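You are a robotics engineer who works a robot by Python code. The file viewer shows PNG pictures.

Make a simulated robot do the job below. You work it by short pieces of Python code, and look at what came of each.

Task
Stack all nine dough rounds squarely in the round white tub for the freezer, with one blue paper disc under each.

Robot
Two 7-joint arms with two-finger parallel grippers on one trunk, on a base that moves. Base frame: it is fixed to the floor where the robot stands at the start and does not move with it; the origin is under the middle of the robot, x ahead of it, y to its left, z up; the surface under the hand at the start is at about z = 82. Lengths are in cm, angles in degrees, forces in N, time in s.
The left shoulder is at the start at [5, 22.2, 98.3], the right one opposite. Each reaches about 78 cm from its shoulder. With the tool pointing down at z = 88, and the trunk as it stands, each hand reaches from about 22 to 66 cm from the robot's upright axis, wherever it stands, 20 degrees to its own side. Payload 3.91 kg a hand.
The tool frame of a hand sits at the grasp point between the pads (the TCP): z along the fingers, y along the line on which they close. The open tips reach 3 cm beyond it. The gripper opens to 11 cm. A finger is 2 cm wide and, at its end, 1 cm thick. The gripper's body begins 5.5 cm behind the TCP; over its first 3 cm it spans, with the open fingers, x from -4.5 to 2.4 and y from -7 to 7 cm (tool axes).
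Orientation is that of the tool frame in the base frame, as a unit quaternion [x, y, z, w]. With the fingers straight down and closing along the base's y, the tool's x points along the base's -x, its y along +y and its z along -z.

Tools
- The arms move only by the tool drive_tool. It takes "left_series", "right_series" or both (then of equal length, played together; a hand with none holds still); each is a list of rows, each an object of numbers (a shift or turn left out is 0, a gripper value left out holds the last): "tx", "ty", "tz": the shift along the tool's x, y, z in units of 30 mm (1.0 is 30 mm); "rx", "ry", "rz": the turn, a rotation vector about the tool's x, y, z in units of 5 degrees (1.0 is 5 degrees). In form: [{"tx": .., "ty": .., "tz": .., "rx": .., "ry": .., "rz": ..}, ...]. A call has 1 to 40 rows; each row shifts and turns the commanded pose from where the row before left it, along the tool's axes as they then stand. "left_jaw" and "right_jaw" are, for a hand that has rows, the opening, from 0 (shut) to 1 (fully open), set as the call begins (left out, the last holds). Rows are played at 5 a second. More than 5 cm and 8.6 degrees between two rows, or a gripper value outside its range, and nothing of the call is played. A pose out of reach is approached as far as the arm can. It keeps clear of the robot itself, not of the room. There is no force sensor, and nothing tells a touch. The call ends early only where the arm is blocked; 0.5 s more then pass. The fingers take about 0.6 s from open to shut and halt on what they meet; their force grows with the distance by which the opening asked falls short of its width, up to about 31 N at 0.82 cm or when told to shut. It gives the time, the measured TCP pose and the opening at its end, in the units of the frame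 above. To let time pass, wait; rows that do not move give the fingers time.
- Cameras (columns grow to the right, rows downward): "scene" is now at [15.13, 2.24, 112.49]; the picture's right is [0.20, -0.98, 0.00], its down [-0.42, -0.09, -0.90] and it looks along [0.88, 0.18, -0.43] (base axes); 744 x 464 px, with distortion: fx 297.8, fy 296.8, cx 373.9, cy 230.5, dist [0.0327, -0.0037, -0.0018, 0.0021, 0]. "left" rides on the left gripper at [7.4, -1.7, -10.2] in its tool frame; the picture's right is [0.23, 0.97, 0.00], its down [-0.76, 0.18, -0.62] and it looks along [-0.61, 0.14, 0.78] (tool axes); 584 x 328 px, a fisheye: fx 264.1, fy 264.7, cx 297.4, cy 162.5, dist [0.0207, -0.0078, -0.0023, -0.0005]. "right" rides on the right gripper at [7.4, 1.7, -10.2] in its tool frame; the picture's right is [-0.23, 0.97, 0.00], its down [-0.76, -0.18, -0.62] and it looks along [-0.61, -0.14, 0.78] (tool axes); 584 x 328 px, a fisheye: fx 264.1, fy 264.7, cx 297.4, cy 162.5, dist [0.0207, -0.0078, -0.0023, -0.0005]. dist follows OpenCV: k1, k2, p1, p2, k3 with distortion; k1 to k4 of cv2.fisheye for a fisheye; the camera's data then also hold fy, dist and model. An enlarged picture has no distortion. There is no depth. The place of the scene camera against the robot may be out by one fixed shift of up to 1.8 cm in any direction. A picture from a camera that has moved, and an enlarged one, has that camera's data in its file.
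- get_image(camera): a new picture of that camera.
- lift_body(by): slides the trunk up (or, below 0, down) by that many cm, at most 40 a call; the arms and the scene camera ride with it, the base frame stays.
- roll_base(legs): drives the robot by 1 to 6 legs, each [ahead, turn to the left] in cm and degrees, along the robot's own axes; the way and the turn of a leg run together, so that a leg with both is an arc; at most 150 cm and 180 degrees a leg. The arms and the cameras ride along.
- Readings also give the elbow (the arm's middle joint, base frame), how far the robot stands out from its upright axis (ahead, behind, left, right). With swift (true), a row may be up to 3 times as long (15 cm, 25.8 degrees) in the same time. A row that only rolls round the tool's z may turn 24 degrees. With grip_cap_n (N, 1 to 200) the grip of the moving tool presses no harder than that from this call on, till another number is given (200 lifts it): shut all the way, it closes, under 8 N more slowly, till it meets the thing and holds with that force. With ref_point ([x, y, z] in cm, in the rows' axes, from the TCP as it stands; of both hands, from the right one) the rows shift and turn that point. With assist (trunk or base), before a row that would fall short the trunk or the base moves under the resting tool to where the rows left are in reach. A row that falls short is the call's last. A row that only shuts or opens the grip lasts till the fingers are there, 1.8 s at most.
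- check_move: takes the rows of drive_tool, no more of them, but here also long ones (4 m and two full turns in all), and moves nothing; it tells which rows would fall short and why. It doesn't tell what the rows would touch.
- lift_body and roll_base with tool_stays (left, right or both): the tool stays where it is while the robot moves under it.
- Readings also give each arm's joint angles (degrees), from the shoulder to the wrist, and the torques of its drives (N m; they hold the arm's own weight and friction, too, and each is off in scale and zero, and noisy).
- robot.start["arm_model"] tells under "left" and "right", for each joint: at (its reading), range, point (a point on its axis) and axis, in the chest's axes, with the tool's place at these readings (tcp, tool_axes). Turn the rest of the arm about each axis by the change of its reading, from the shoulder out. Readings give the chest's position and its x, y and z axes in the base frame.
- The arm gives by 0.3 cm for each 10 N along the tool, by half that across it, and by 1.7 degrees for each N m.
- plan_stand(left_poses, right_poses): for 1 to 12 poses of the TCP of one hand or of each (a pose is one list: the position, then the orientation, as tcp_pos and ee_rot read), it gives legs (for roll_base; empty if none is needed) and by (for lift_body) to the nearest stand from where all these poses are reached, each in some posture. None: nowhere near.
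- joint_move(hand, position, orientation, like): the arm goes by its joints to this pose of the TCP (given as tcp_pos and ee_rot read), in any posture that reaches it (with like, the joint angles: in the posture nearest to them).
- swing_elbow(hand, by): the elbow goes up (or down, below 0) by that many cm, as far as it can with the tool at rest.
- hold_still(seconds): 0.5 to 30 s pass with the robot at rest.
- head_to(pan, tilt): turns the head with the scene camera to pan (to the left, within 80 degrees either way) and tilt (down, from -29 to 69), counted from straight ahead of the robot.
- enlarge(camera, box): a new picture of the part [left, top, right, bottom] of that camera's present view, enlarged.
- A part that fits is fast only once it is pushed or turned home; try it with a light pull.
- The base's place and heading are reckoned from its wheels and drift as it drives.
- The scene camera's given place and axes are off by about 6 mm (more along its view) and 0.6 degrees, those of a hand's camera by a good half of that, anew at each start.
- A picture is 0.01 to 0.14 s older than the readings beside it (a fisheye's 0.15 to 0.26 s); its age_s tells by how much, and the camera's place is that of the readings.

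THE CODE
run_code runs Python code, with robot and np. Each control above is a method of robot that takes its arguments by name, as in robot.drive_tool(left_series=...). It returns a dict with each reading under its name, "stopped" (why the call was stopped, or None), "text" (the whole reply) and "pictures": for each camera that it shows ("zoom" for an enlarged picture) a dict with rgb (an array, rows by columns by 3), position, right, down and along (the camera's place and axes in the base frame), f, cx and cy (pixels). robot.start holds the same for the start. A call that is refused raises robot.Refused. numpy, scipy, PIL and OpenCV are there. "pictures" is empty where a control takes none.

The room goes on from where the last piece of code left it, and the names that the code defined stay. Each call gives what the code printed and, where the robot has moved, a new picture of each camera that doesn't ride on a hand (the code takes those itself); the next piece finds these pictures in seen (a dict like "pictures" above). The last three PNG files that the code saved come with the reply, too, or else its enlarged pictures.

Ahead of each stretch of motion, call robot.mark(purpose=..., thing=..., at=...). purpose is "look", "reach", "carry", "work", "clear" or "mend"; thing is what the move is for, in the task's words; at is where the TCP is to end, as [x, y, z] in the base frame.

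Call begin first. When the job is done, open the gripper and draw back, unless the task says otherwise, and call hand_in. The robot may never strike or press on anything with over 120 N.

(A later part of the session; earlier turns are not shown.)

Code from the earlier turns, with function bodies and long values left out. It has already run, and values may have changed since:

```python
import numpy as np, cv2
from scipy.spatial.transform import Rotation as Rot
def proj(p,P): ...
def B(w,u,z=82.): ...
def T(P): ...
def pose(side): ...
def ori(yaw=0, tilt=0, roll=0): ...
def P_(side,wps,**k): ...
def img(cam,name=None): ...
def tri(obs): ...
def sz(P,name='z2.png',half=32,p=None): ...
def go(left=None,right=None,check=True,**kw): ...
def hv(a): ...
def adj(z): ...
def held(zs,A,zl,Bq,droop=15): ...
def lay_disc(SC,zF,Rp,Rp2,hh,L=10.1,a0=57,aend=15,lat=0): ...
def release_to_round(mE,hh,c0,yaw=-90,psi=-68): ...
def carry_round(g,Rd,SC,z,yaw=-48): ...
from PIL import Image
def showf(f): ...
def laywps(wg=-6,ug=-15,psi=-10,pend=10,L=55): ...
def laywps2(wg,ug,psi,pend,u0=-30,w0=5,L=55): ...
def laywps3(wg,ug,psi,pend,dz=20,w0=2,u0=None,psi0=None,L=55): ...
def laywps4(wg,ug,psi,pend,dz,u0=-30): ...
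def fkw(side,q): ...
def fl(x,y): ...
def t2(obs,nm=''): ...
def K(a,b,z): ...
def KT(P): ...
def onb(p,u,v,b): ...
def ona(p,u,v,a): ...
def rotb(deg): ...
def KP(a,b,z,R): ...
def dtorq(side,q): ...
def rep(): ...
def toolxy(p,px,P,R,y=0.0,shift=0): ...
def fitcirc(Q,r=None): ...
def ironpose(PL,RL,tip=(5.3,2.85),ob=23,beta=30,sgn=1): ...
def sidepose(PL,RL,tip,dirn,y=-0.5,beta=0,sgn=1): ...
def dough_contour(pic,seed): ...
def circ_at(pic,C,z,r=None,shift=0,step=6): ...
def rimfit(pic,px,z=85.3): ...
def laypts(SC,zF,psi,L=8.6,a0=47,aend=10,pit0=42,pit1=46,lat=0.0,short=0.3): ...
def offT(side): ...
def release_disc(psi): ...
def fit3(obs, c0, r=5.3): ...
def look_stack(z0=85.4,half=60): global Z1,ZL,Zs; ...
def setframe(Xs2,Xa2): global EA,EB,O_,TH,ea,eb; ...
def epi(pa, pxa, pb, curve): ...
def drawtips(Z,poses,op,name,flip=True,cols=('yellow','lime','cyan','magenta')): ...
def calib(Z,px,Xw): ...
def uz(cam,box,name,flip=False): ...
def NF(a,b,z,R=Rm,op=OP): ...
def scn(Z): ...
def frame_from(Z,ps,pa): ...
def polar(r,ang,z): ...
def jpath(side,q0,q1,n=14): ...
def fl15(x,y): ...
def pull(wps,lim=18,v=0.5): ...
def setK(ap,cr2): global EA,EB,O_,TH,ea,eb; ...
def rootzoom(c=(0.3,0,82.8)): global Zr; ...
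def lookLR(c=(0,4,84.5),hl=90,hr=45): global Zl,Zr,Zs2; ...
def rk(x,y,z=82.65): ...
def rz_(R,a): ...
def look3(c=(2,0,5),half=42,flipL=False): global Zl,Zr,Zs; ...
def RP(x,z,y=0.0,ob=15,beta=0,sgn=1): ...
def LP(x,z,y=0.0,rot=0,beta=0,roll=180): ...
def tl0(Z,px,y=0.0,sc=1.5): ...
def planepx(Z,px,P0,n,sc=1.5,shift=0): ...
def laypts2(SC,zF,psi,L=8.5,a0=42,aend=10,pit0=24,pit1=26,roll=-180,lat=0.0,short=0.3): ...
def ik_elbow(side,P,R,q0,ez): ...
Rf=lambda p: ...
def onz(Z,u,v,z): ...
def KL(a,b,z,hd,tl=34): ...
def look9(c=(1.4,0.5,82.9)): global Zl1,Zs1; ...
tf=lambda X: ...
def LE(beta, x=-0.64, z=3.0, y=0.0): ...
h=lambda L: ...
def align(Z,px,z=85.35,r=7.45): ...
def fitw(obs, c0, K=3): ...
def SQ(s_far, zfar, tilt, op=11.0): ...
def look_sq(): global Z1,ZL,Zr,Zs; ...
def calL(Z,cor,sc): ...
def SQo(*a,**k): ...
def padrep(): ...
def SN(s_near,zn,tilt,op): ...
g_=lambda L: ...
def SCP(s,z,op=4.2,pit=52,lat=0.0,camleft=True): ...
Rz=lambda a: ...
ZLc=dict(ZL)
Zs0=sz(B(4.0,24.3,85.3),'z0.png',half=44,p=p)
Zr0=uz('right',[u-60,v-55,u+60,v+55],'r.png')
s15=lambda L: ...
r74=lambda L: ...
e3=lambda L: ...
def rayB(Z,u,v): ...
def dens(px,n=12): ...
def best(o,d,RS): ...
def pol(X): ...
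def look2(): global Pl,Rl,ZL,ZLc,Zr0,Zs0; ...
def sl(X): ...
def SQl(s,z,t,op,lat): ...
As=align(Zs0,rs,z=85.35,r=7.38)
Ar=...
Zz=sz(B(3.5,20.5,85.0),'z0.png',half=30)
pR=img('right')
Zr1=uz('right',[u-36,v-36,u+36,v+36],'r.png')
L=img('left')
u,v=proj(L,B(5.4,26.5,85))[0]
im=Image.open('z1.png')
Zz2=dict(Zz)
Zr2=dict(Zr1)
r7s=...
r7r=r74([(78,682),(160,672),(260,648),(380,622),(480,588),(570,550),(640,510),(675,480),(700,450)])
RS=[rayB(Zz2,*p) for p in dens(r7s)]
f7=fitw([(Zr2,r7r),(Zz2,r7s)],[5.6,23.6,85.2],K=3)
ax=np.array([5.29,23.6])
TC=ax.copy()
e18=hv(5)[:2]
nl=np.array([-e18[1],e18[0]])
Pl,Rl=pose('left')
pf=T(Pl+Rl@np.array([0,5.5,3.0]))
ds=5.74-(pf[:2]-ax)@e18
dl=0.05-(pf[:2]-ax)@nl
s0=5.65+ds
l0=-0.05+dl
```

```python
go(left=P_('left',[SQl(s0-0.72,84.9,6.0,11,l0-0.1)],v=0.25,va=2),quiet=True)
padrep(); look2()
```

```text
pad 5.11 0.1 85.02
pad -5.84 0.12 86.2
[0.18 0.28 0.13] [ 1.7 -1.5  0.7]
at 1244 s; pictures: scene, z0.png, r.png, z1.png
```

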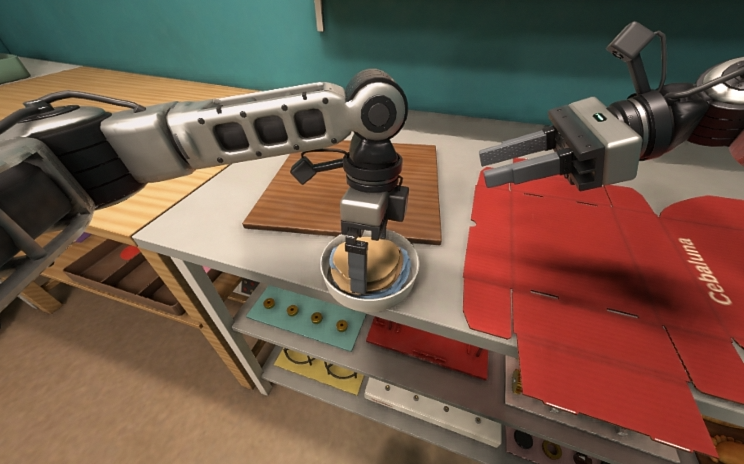

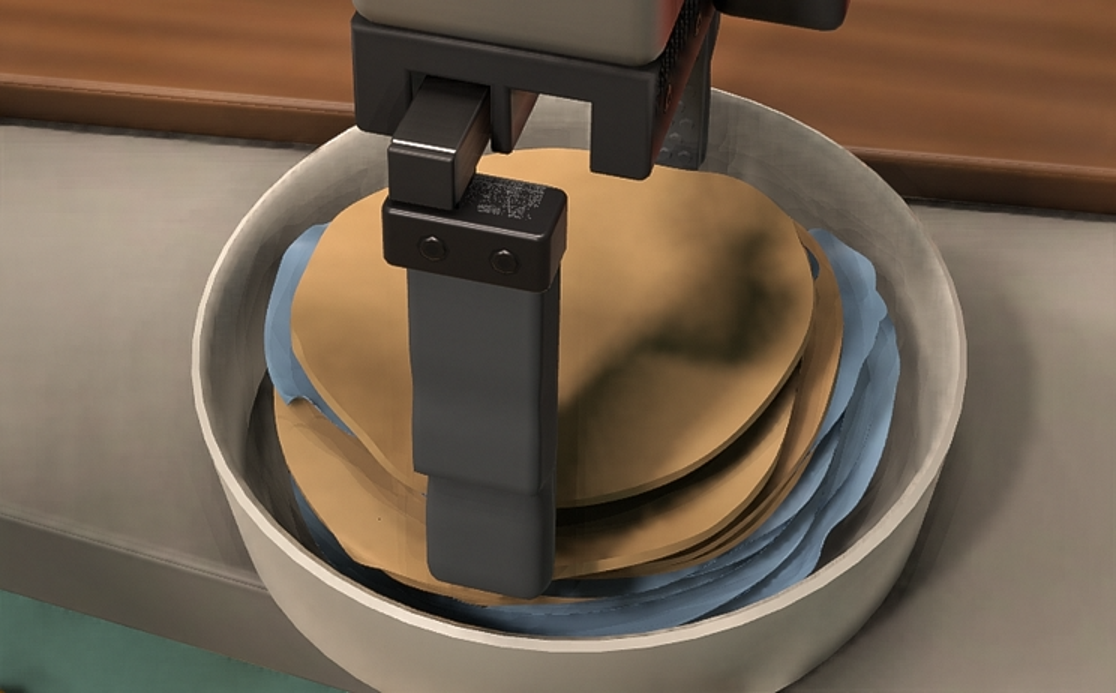

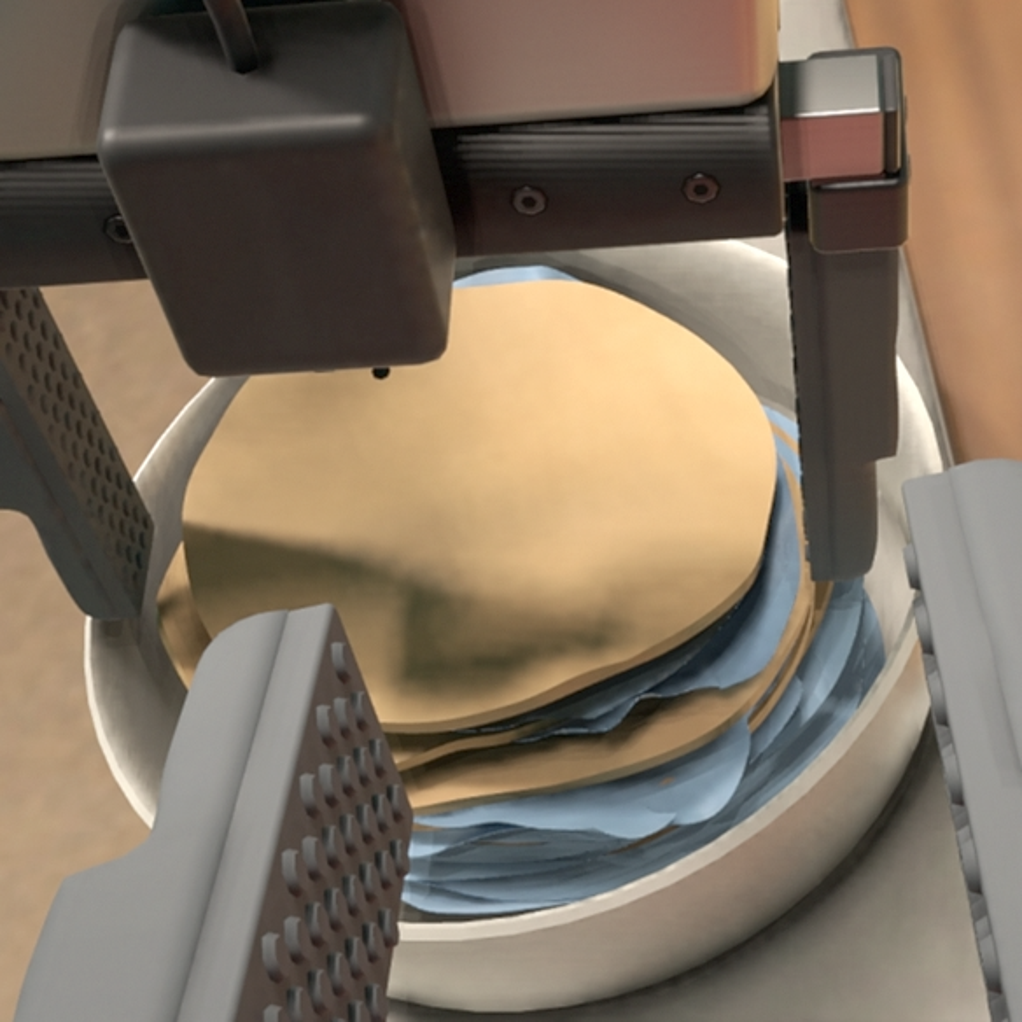

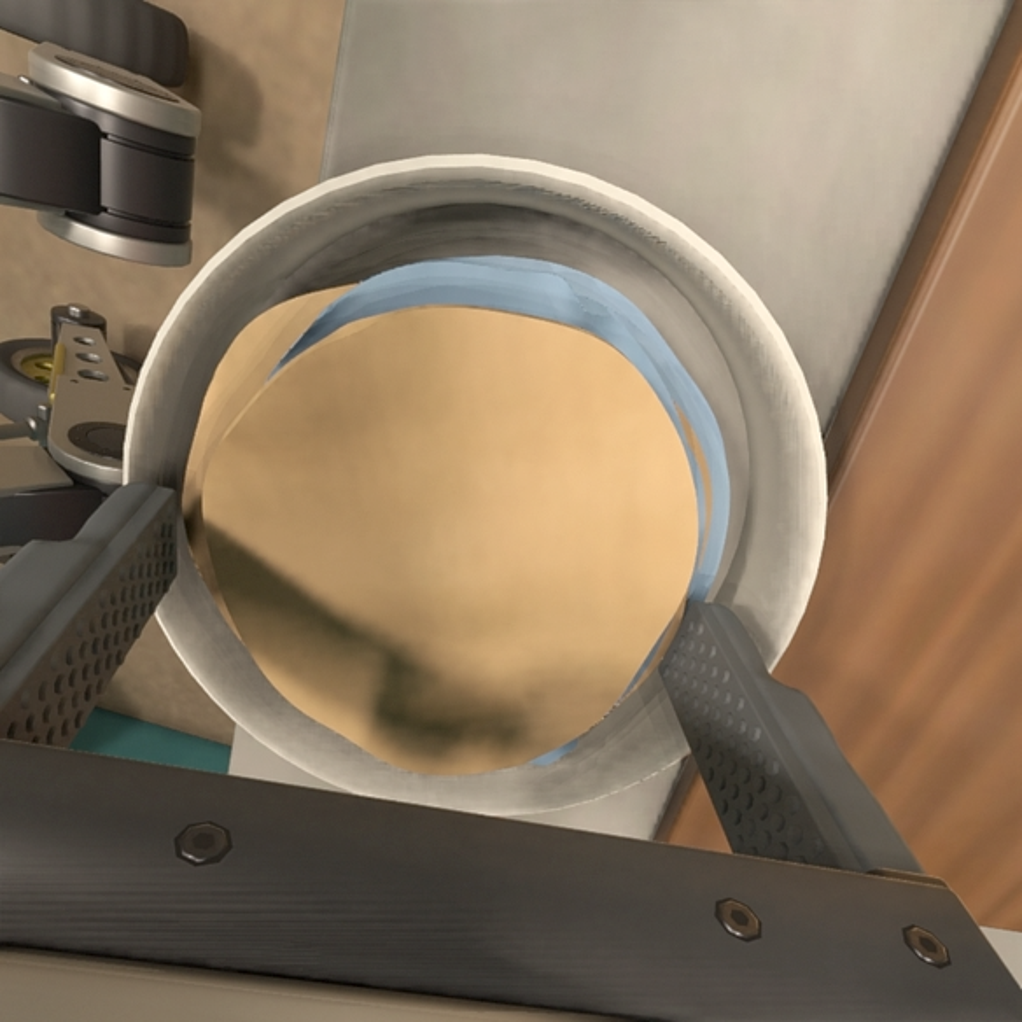

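```python
rl9=r74([(122,470),(135,378),(180,288),(255,215),(350,168),(470,153),(570,168),(670,213),(755,290),(810,385),(828,490),(815,580),(780,662),(690,758),(600,800),(520,811),(350,775),(270,733),(205,680),(160,615)])
c_=fitcirc(np.array([onz(ZLc,u,v,85.35)[:2] for u,v in rl9]))[0]; print(c_)
rs=s15([(192,365),(208,280),(255,204),(325,143),(720,92),(820,127),(900,192),(950,272),(967,365),(948,455),(888,542),(798,605),(698,639),(568,653),(456,640),(354,601),(264,537),(210,455)])
As=align(Zs0,rs,z=85.35,r=7.38); Al=align(ZLc,rl9,z=85.35,r=7.38)
Ar=align(Zr0,r74([(83,660),(92,735),(148,822),(135,475),(200,395),(760,252),(905,372),(942,465),(915,660),(845,760),(750,843),(640,903),(520,936),(420,940)]),z=85.35,r=7.38)
r8l=r74([(235,630),(205,585),(186,540),(181,500),(188,455),(203,410),(215,370),(240,332),(280,303),(320,290),(355,284)])
r8s=s15([(274,395),(277,430),(292,475),(320,520),(355,563),(400,572),(430,580),(560,568),(620,555),(680,540),(725,520),(765,480),(790,425),(797,370)])
RS=[rayB(As,*p) for p in dens(r8s)]
for p_ in r8l:
    dist,X=best(*rayB(Al,*p_),RS); print(round(dist,2),[float(x) for x in pol(X)],[float(x) for x in pol(onz(Al,*p_,85.1))])
f=lambda Z,px,z:[[float(x) for x in pol(onz(Z,*p_,z))][:2] for p_ in px]
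for z in (82.7,83.3):
    print(z,'right',f(Ar,r74([(885,650),(868,595),(420,908),(520,912)]),z)); print(z,'scene',f(As,s15([(900,365),(885,430),(855,500),(825,545),(800,580),(720,615)]),z))
print('disc9',f(Al,r74([(360,284),(420,263),(500,258),(560,275)]),85.6))
```

```text
[ 5.42 23.71  7.26]
[ 1.03 -0.42 -0.37] 0.05
[-0.15  0.01  0.22] 0.13
[ 0.23 -0.13 -0.07] 0.04
0.03 [214.0, 5.56, 85.66] [217.0, 5.93, 85.1]
0.03 [201.0, 5.79, 85.75] [204.0, 6.16, 85.1]
0.05 [191.0, 6.02, 85.75] [194.0, 6.33, 85.1]
0.03 [183.0, 6.17, 85.57] [186.0, 6.36, 85.1]
0.08 [176.0, 6.26, 85.18] [176.0, 6.28, 85.1]
0.02 [167.0, 6.28, 84.91] [166.0, 6.23, 85.1]
0.0 [160.0, 6.41, 84.76] [159.0, 6.34, 85.1]
0.01 [150.0, 6.33, 85.24] [150.0, 6.35, 85.1]
0.0 [141.0, 6.21, 85.33] [142.0, 6.22, 85.1]
0.0 [136.0, 6.03, 84.64] [134.0, 6.03, 85.1]
0.06 [127.0, 5.88, 85.57] [128.0, 5.87, 85.1]
82.7 right [[356.0, 6.12], [7.0, 5.8], [255.0, 5.48], [274.0, 5.4]]
82.7 scene [[301.0, 6.58], [285.0, 6.0], [267.0, 5.65], [254.0, 5.57], [245.0, 5.68], [227.0, 5.37]]
83.3 right [[352.0, 6.26], [3.0, 5.86], [258.0, 5.75], [275.0, 5.75]]
83.3 scene [[296.0, 6.4], [281.0, 5.95], [262.0, 5.77], [250.0, 5.79], [241.0, 5.95], [225.0, 5.74]]
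disc9 [[126.0, 5.86], [116.0, 5.93], [103.0, 5.99], [93.0, 5.94]]
at 1244 s; pictures: none, as the robot has not moved
```

```python
for p_ in r74([(826,445),(900,295),(1015,35)]): print('board',onz(Al,*p_,82.1).round(1),onz(Al,*p_,83.8).round(1))
pth=P_('left',[SQl(5.25,85.1,13.5,11,l0-0.1),SQl(6.2,85.05,13.5,11,l0-0.25)],v=0.25,va=4,blend=0.05); print(len(pth))
go(left=pth,quiet=True)
padrep(); look2()
```

```text
board [12.2 28.1 82.1] [11.4 28.4 83.8]
board [11.8 31.1 82.1] [11.  31.1 83.8]
board [10.9 34.8 82.1] [10.2 34.4 83.8]
11
pad 6.33 -0.22 85.2
pad -4.32 -0.22 87.74
[0.14 0.1  0.14] [-0.4 -0.4  0.4]
at 1247 s; pictures: scene, z0.png, r.png, z1.png
```

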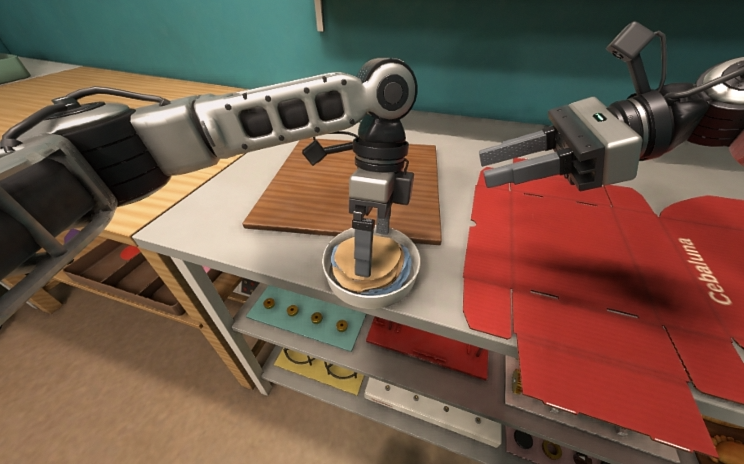

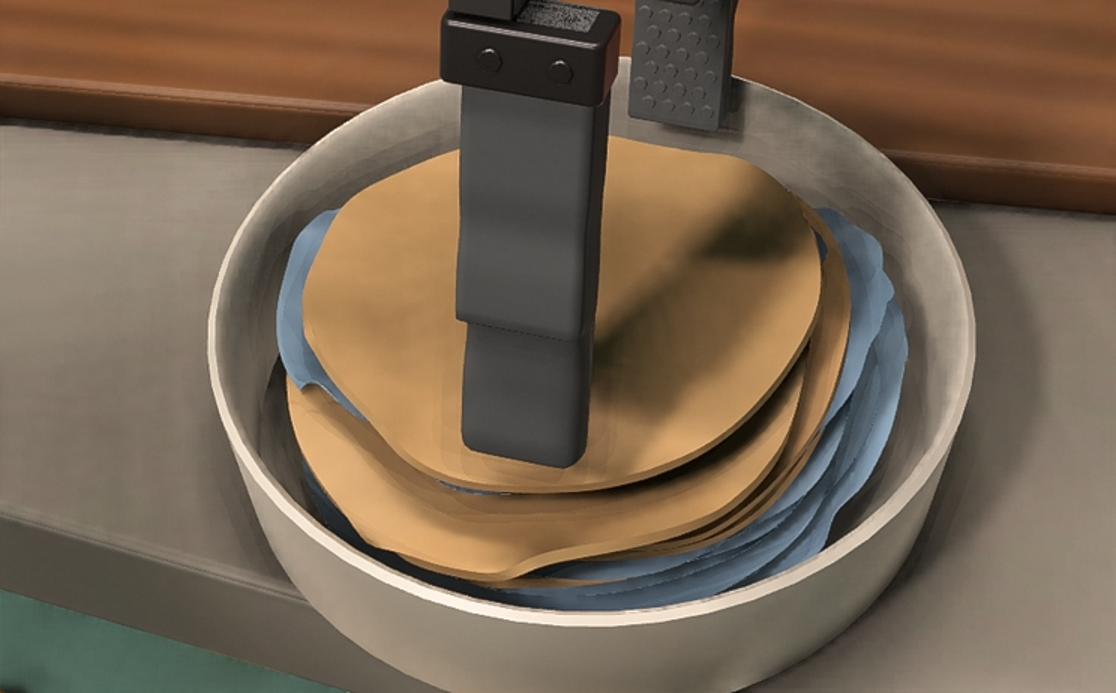

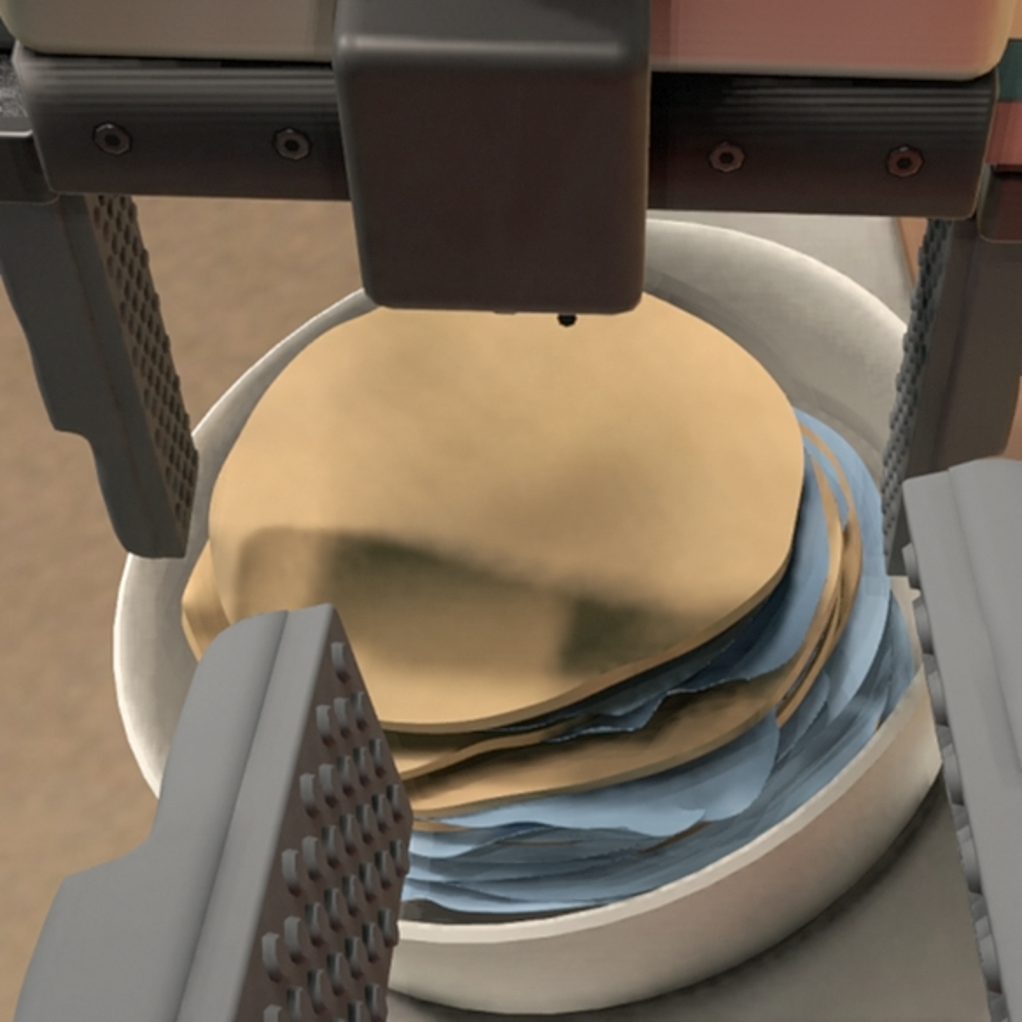

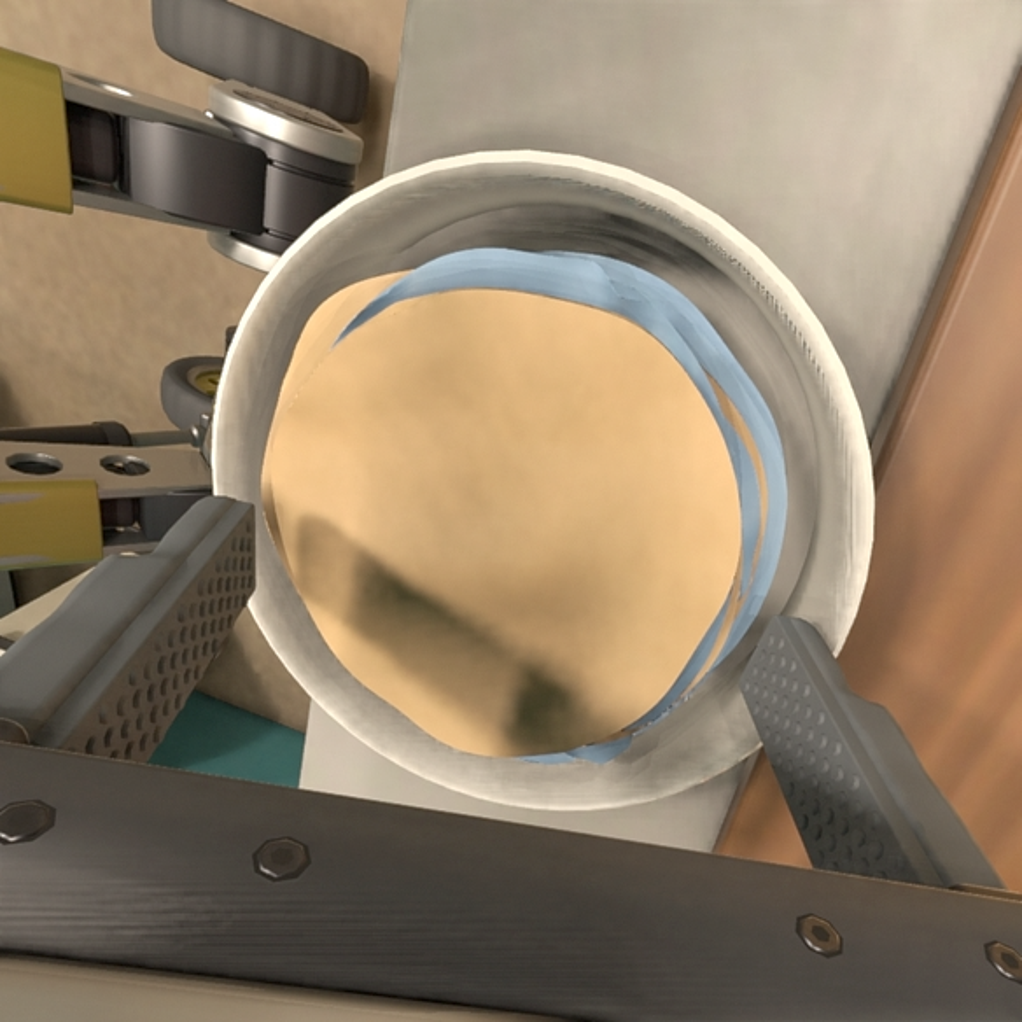

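```python
w0=SQl(6.05,86.2,8,11,l0-0.25)
ax=np.array([5.85,23.55]); cc=np.r_[ax,7.35]; TC=ax.copy()
Rq=ori(-73,0); e18=hv(17)[:2]; nl=np.array([-e18[1],e18[0]])
def SNl(sn,zn,tilt,op=11,lat=0.0):
    R=Rq@Rot.from_euler('x',tilt,degrees=True).as_matrix()
    return (B(*(ax+sn*e18+lat*nl),zn)-R@np.array([0,-op/2,3.0]),R)
pth=P_('left',[w0,SNl(-5.6,87.2,0),SNl(-6.75,86.2,-5)],v=0.6,va=5,blend=0.2); print(len(pth))
go(left=pth,quiet=True)
padrep(); look2()
```

```text
9
pad 4.51 0.13 87.18
pad -6.46 0.09 86.24
[0.26 0.2  0.03] [-0.2  0.4  2.2]
at 1249 s; pictures: scene, z0.png, r.png, z1.png
```

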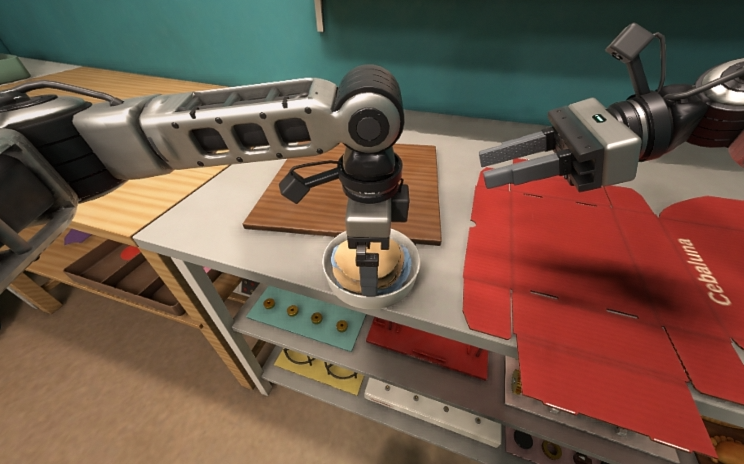

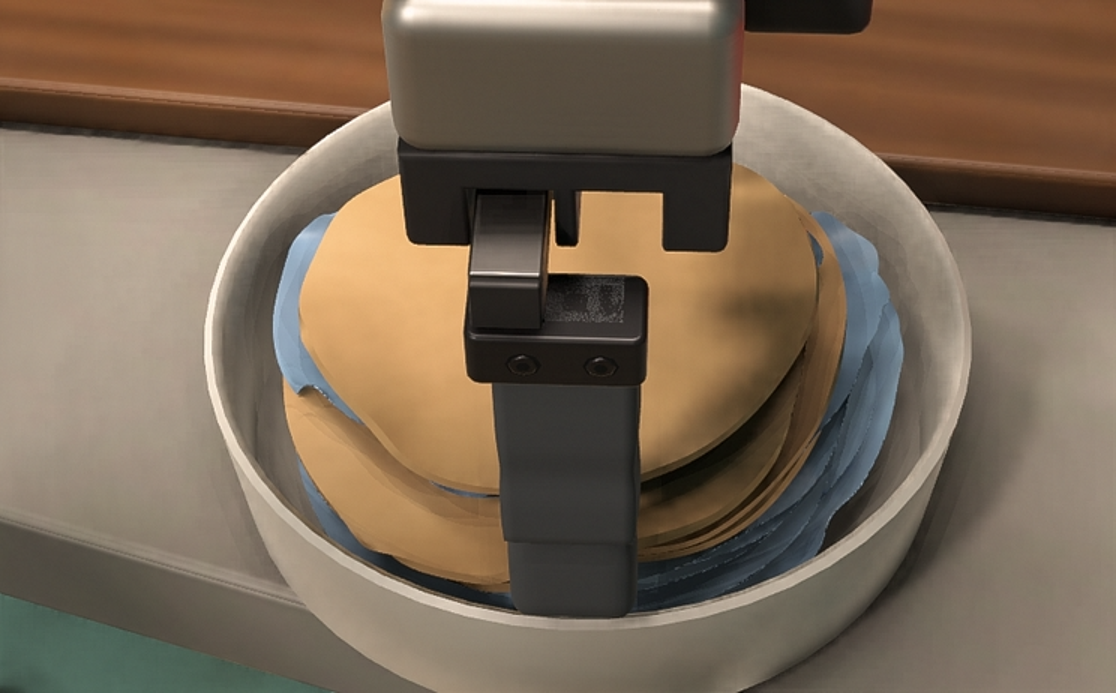

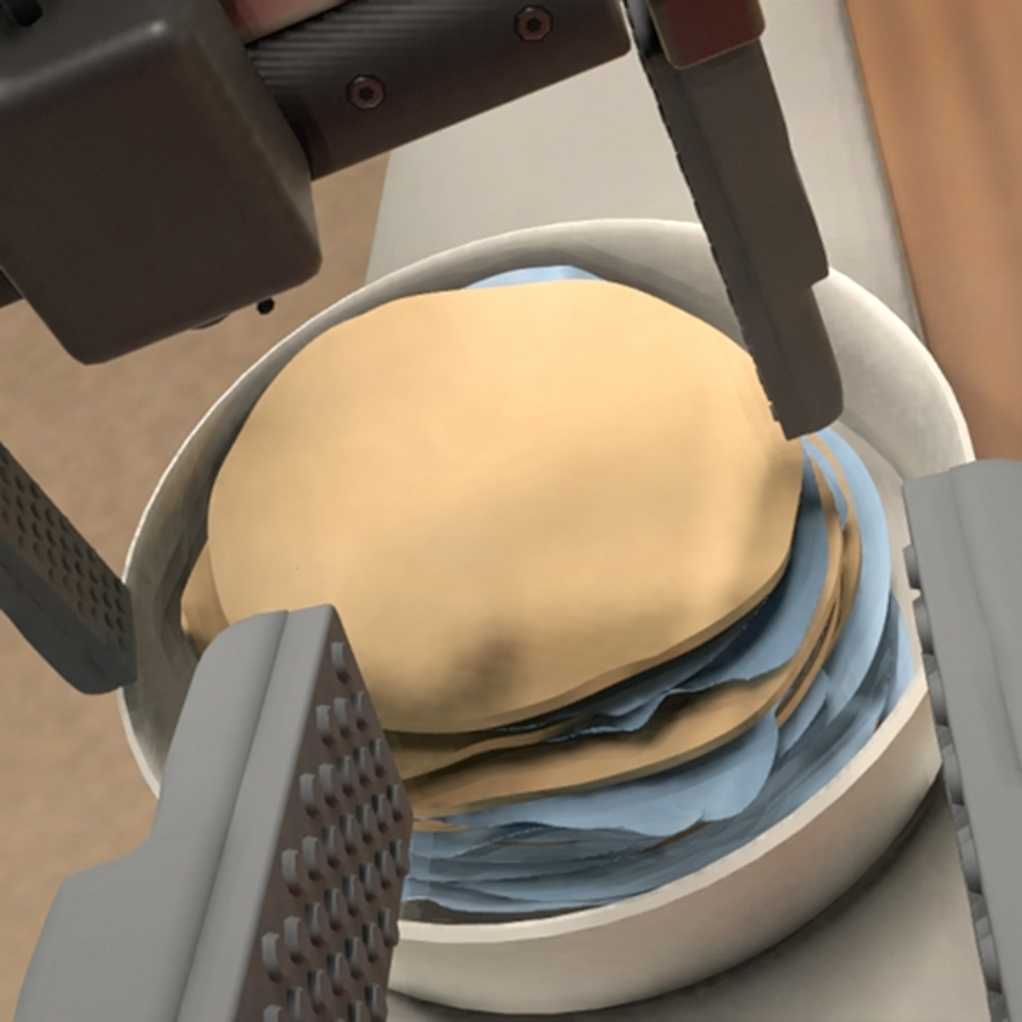

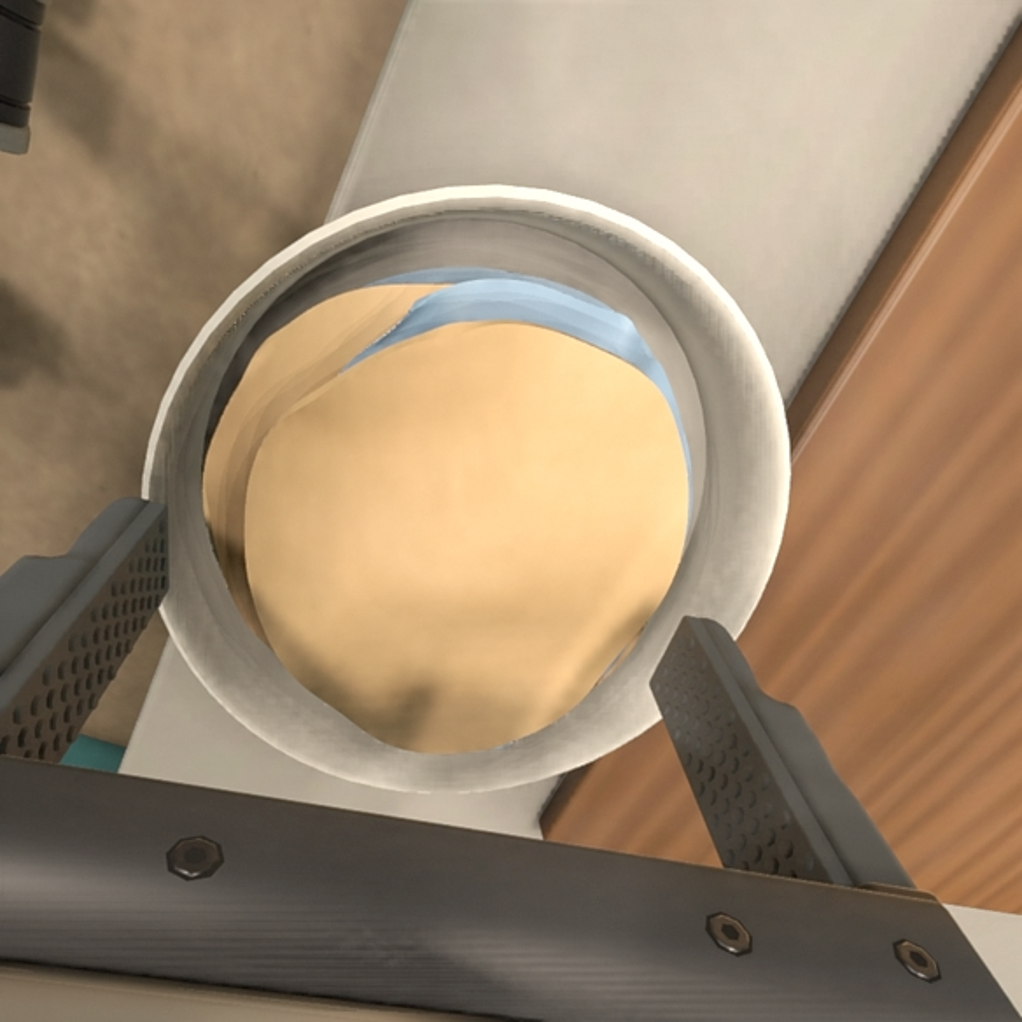

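```python
rl10=r74([(141,495),(152,420),(195,335),(265,255),(360,203),(490,184),(590,198),(680,247),(750,320),(783,410),(790,480),(775,560),(738,635),(660,722),(560,775),(440,793),(340,778),(260,738),(195,675),(163,615)])
c_=fitcirc(np.array([onz(ZLc,u,v,85.35)[:2] for u,v in rl10]))[0]; print(c_); TC=c_[:2].copy()
rs=s15([(204,345),(220,265),(262,195),(330,135),(385,105),(760,92),(840,132),(910,195),(955,268),(971,345),(955,430),(897,515),(808,578),(710,613),(580,629),(470,616),(370,578),(280,515),(222,430)])
As=align(Zs0,rs,z=85.35,r=7.38); Al=align(ZLc,rl10,z=85.35,r=7.38)
Ar=align(Zr0,r74([(120,715),(150,785),(124,575),(165,475),(240,378),(340,303),(450,250),(560,223),(680,221),(840,275),(920,340),(965,430),(920,700),(860,775),(770,845),(660,903),(540,936),(430,941)]),z=85.35,r=7.38)
r8l=r74([(262,635),(235,595),(215,555),(205,515),(203,480),(212,440),(232,400),(255,357),(290,320),(330,297),(380,285),(440,284)])
r8s=s15([(283,385),(288,425),(303,470),(330,510),(362,546),(395,557),(430,572),(470,578),(500,578),(518,569),(556,553),(616,547),(680,534),(720,516),(760,480),(785,430),(797,370)])
r8r=r74([(208,545),(188,580),(181,605),(184,630),(198,655)])
RS=[rayB(As,*p) for p in dens(r8s)]; RR=[rayB(Ar,*p) for p in dens(r8r)]
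for p_ in r8l:
    dist,X=best(*rayB(Al,*p_),RS); d2,X2=best(*rayB(Al,*p_),RR); print(round(dist,2),[float(x) for x in pol(X)],round(d2,2),[float(x) for x in pol(X2)])
for nme,pl_,pr_,(x,y) in (('near-',(168,590),(136,680),(-1,-5.5)),('near+',(166,506),(130,590),(1,-5.5)),('far',(650,682),(787,440),(-1,5.5))):
    X,e=tri([(Al,*r74([pl_])[0]),(Ar,*r74([pr_])[0])]); print(nme,sl(T(X)),e,'kin',sl(T(Pl+Rl@np.array([x,y,3.0]))))
```

```text
[ 5.84 23.6   7.33]
[ 0.81 -0.49 -0.12] 0.04
[-0.04  0.04  0.09] 0.03
[ 0.28 -0.22 -0.01] 0.03
0.01 [226.0, 5.35, 85.16] 0.78 [215.0, 4.79, 86.84]
0.03 [213.0, 5.56, 85.27] 0.3 [202.0, 5.18, 86.98]
0.0 [201.0, 5.81, 85.51] 0.0 [196.0, 5.66, 86.44]
0.02 [192.0, 6.03, 85.56] 0.0 [192.0, 6.04, 85.54]
0.01 [187.0, 6.22, 85.24] 0.0 [190.0, 6.3, 84.44]
0.01 [180.0, 6.29, 84.88] 0.01 [180.0, 6.29, 84.98]
0.0 [172.0, 6.27, 84.6] 0.02 [172.0, 6.27, 84.77]
0.01 [163.0, 6.36, 84.61] 9 [256.0, 24.31, 0.0]
0.0 [154.0, 6.38, 84.68] 9 [256.0, 24.31, 0.0]
0.0 [144.0, 6.56, 86.78] 9 [256.0, 24.31, 0.0]
0.0 [137.0, 6.27, 85.73] 9 [256.0, 24.31, 0.0]
0.03 [128.0, 6.01, 85.47] 9 [256.0, 24.31, 0.0]
near- [-6.65 -1.08 86.19] [[-0.3, 0.0], [0.4, -0.1]] kin [-6.46 -0.96 86.25]
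near+ [-6.65  0.84 86.19] [[0.2, -0.0], [-0.3, 0.0]] kin [-6.46  1.04 86.24]
far [ 4.46 -1.   87.14] [[-0.1, -0.0], [0.0, -0.1]] kin [ 4.5  -0.92 87.18]
at 1249 s; pictures: none, as the robot has not moved
```

```python
go(left=P_('left',[SNl(-6.65,85.55,-2.0,lat=-0.25)],v=0.35,va=2),quiet=True)
padrep()
Pl,Rl=pose('left'); pn=T(Pl+Rl@np.array([0,-5.5,3.0])); zc=85.55+(85.58-pn[2]); sc0=-6.65-(pn[:2]-ax)@e18; print(zc,sc0)
go(left=P_('left',[SNl(-5.78+sc0,zc,-2.0,lat=-0.35)],v=0.25),quiet=True)
padrep(); look2()
```

```text
pad 4.52 -0.19 86.05
pad -6.48 -0.21 85.61
[0.13 0.11 0.09] [-0.8  0.3  2.9]
85.5160528037486 -0.17125674239023603
pad 5.23 -0.25 86.05
pad -5.78 -0.27 85.63
[0.13 0.15 0.13] [-0.7  0.   0.9]
at 1252 s; pictures: scene, z0.png, r.png, z1.png
```

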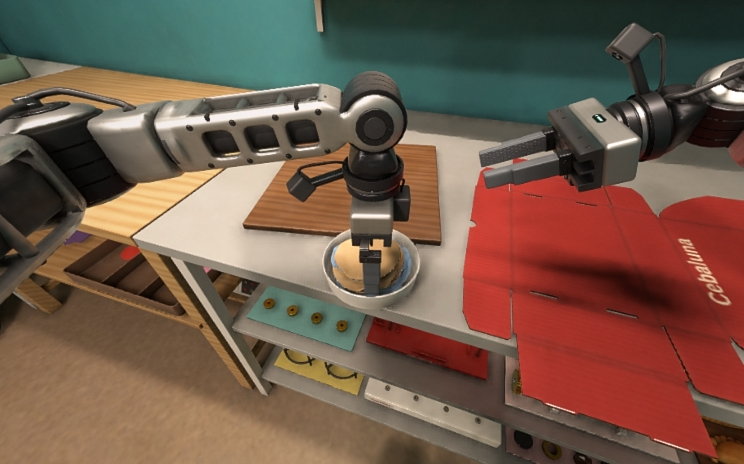

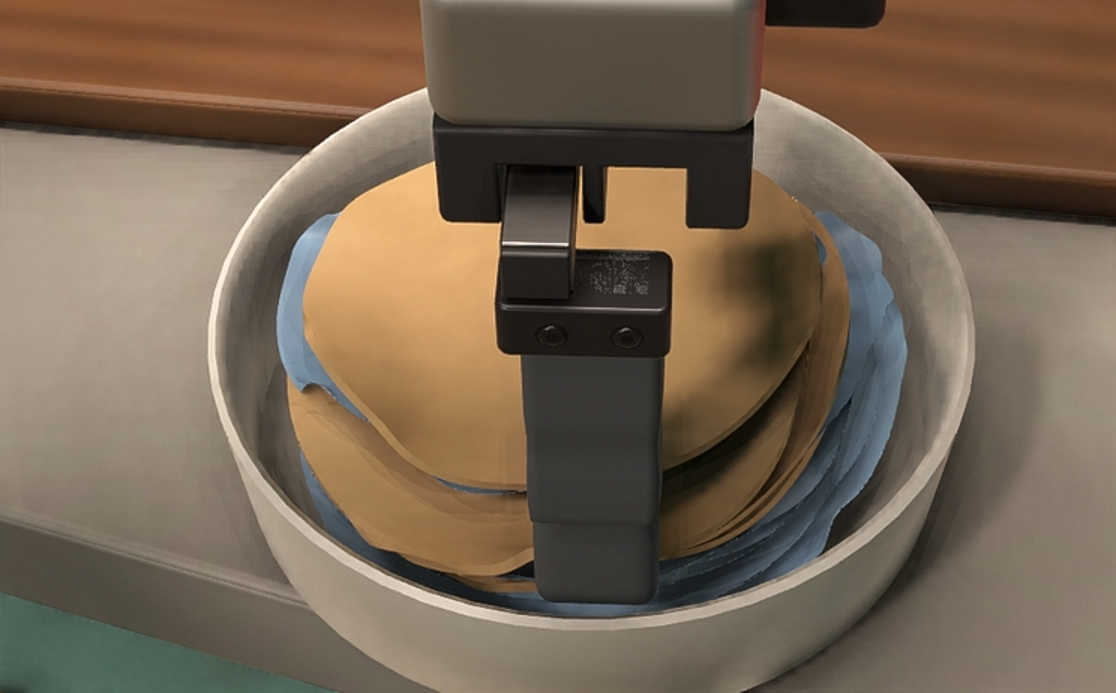

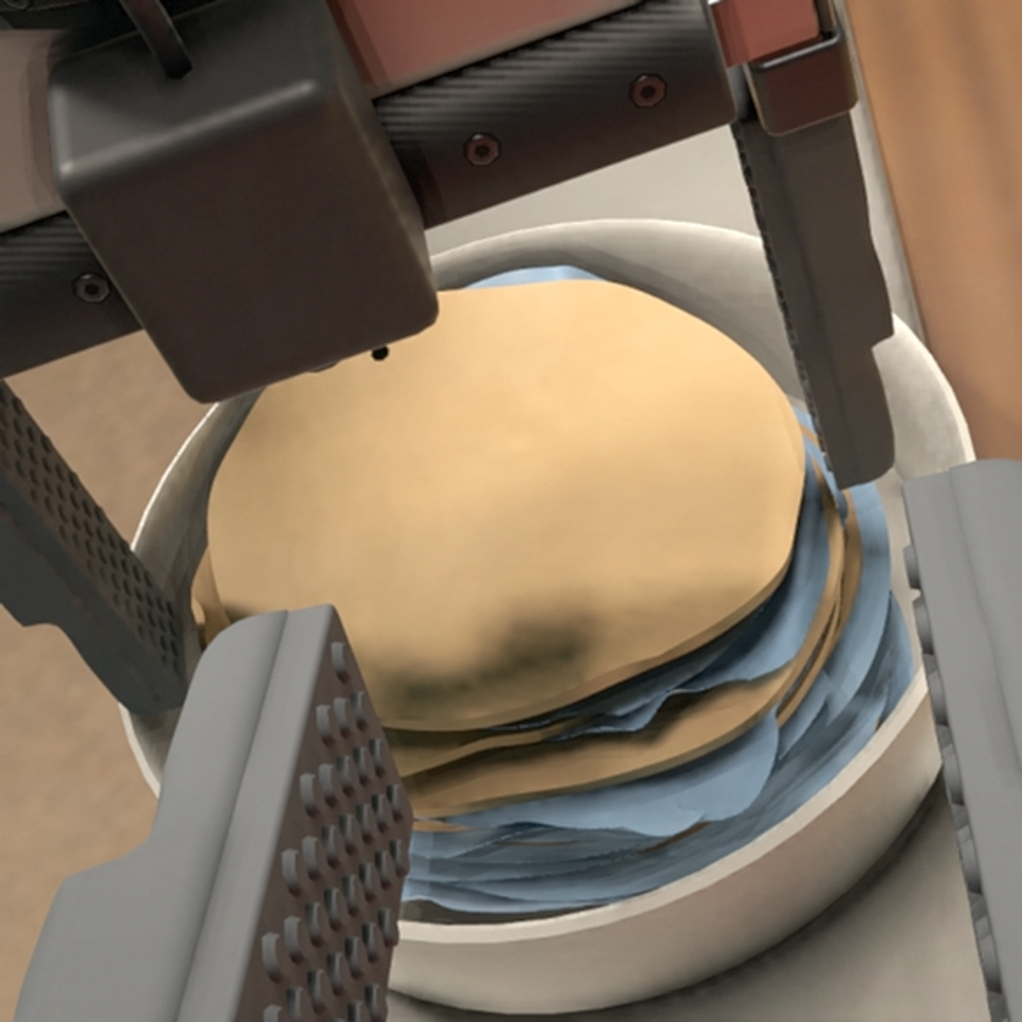

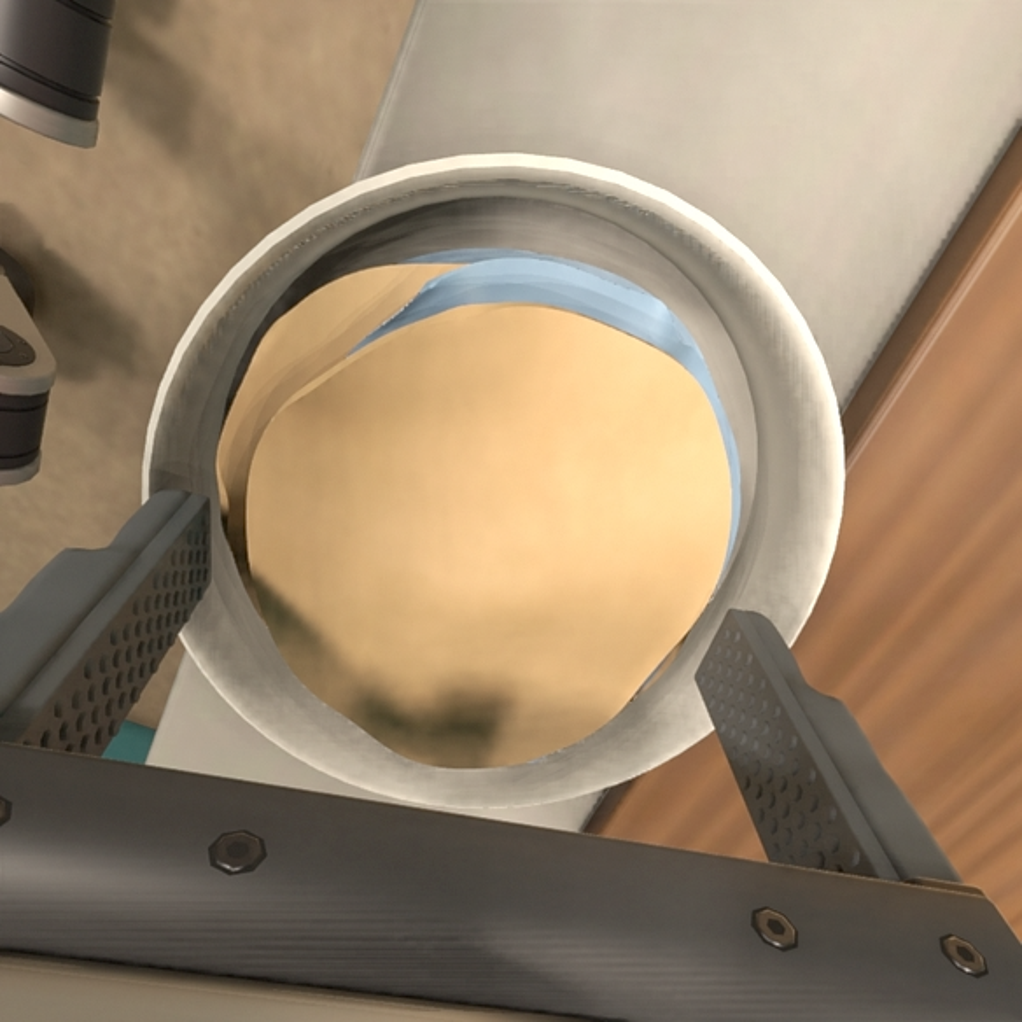

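```python
go(left=P_('left',[SNl(-5.25+sc0,zc-0.1,-2.5,lat=-0.6)],v=0.25),quiet=True)
padrep(); look2()
```

```text
pad 5.65 -0.46 85.85
pad -5.35 -0.5 85.37
[ 0.03  0.16 -0.04] [-0.1  0.2  0.8]
at 1252 s; pictures: scene, z0.png, r.png, z1.png
```

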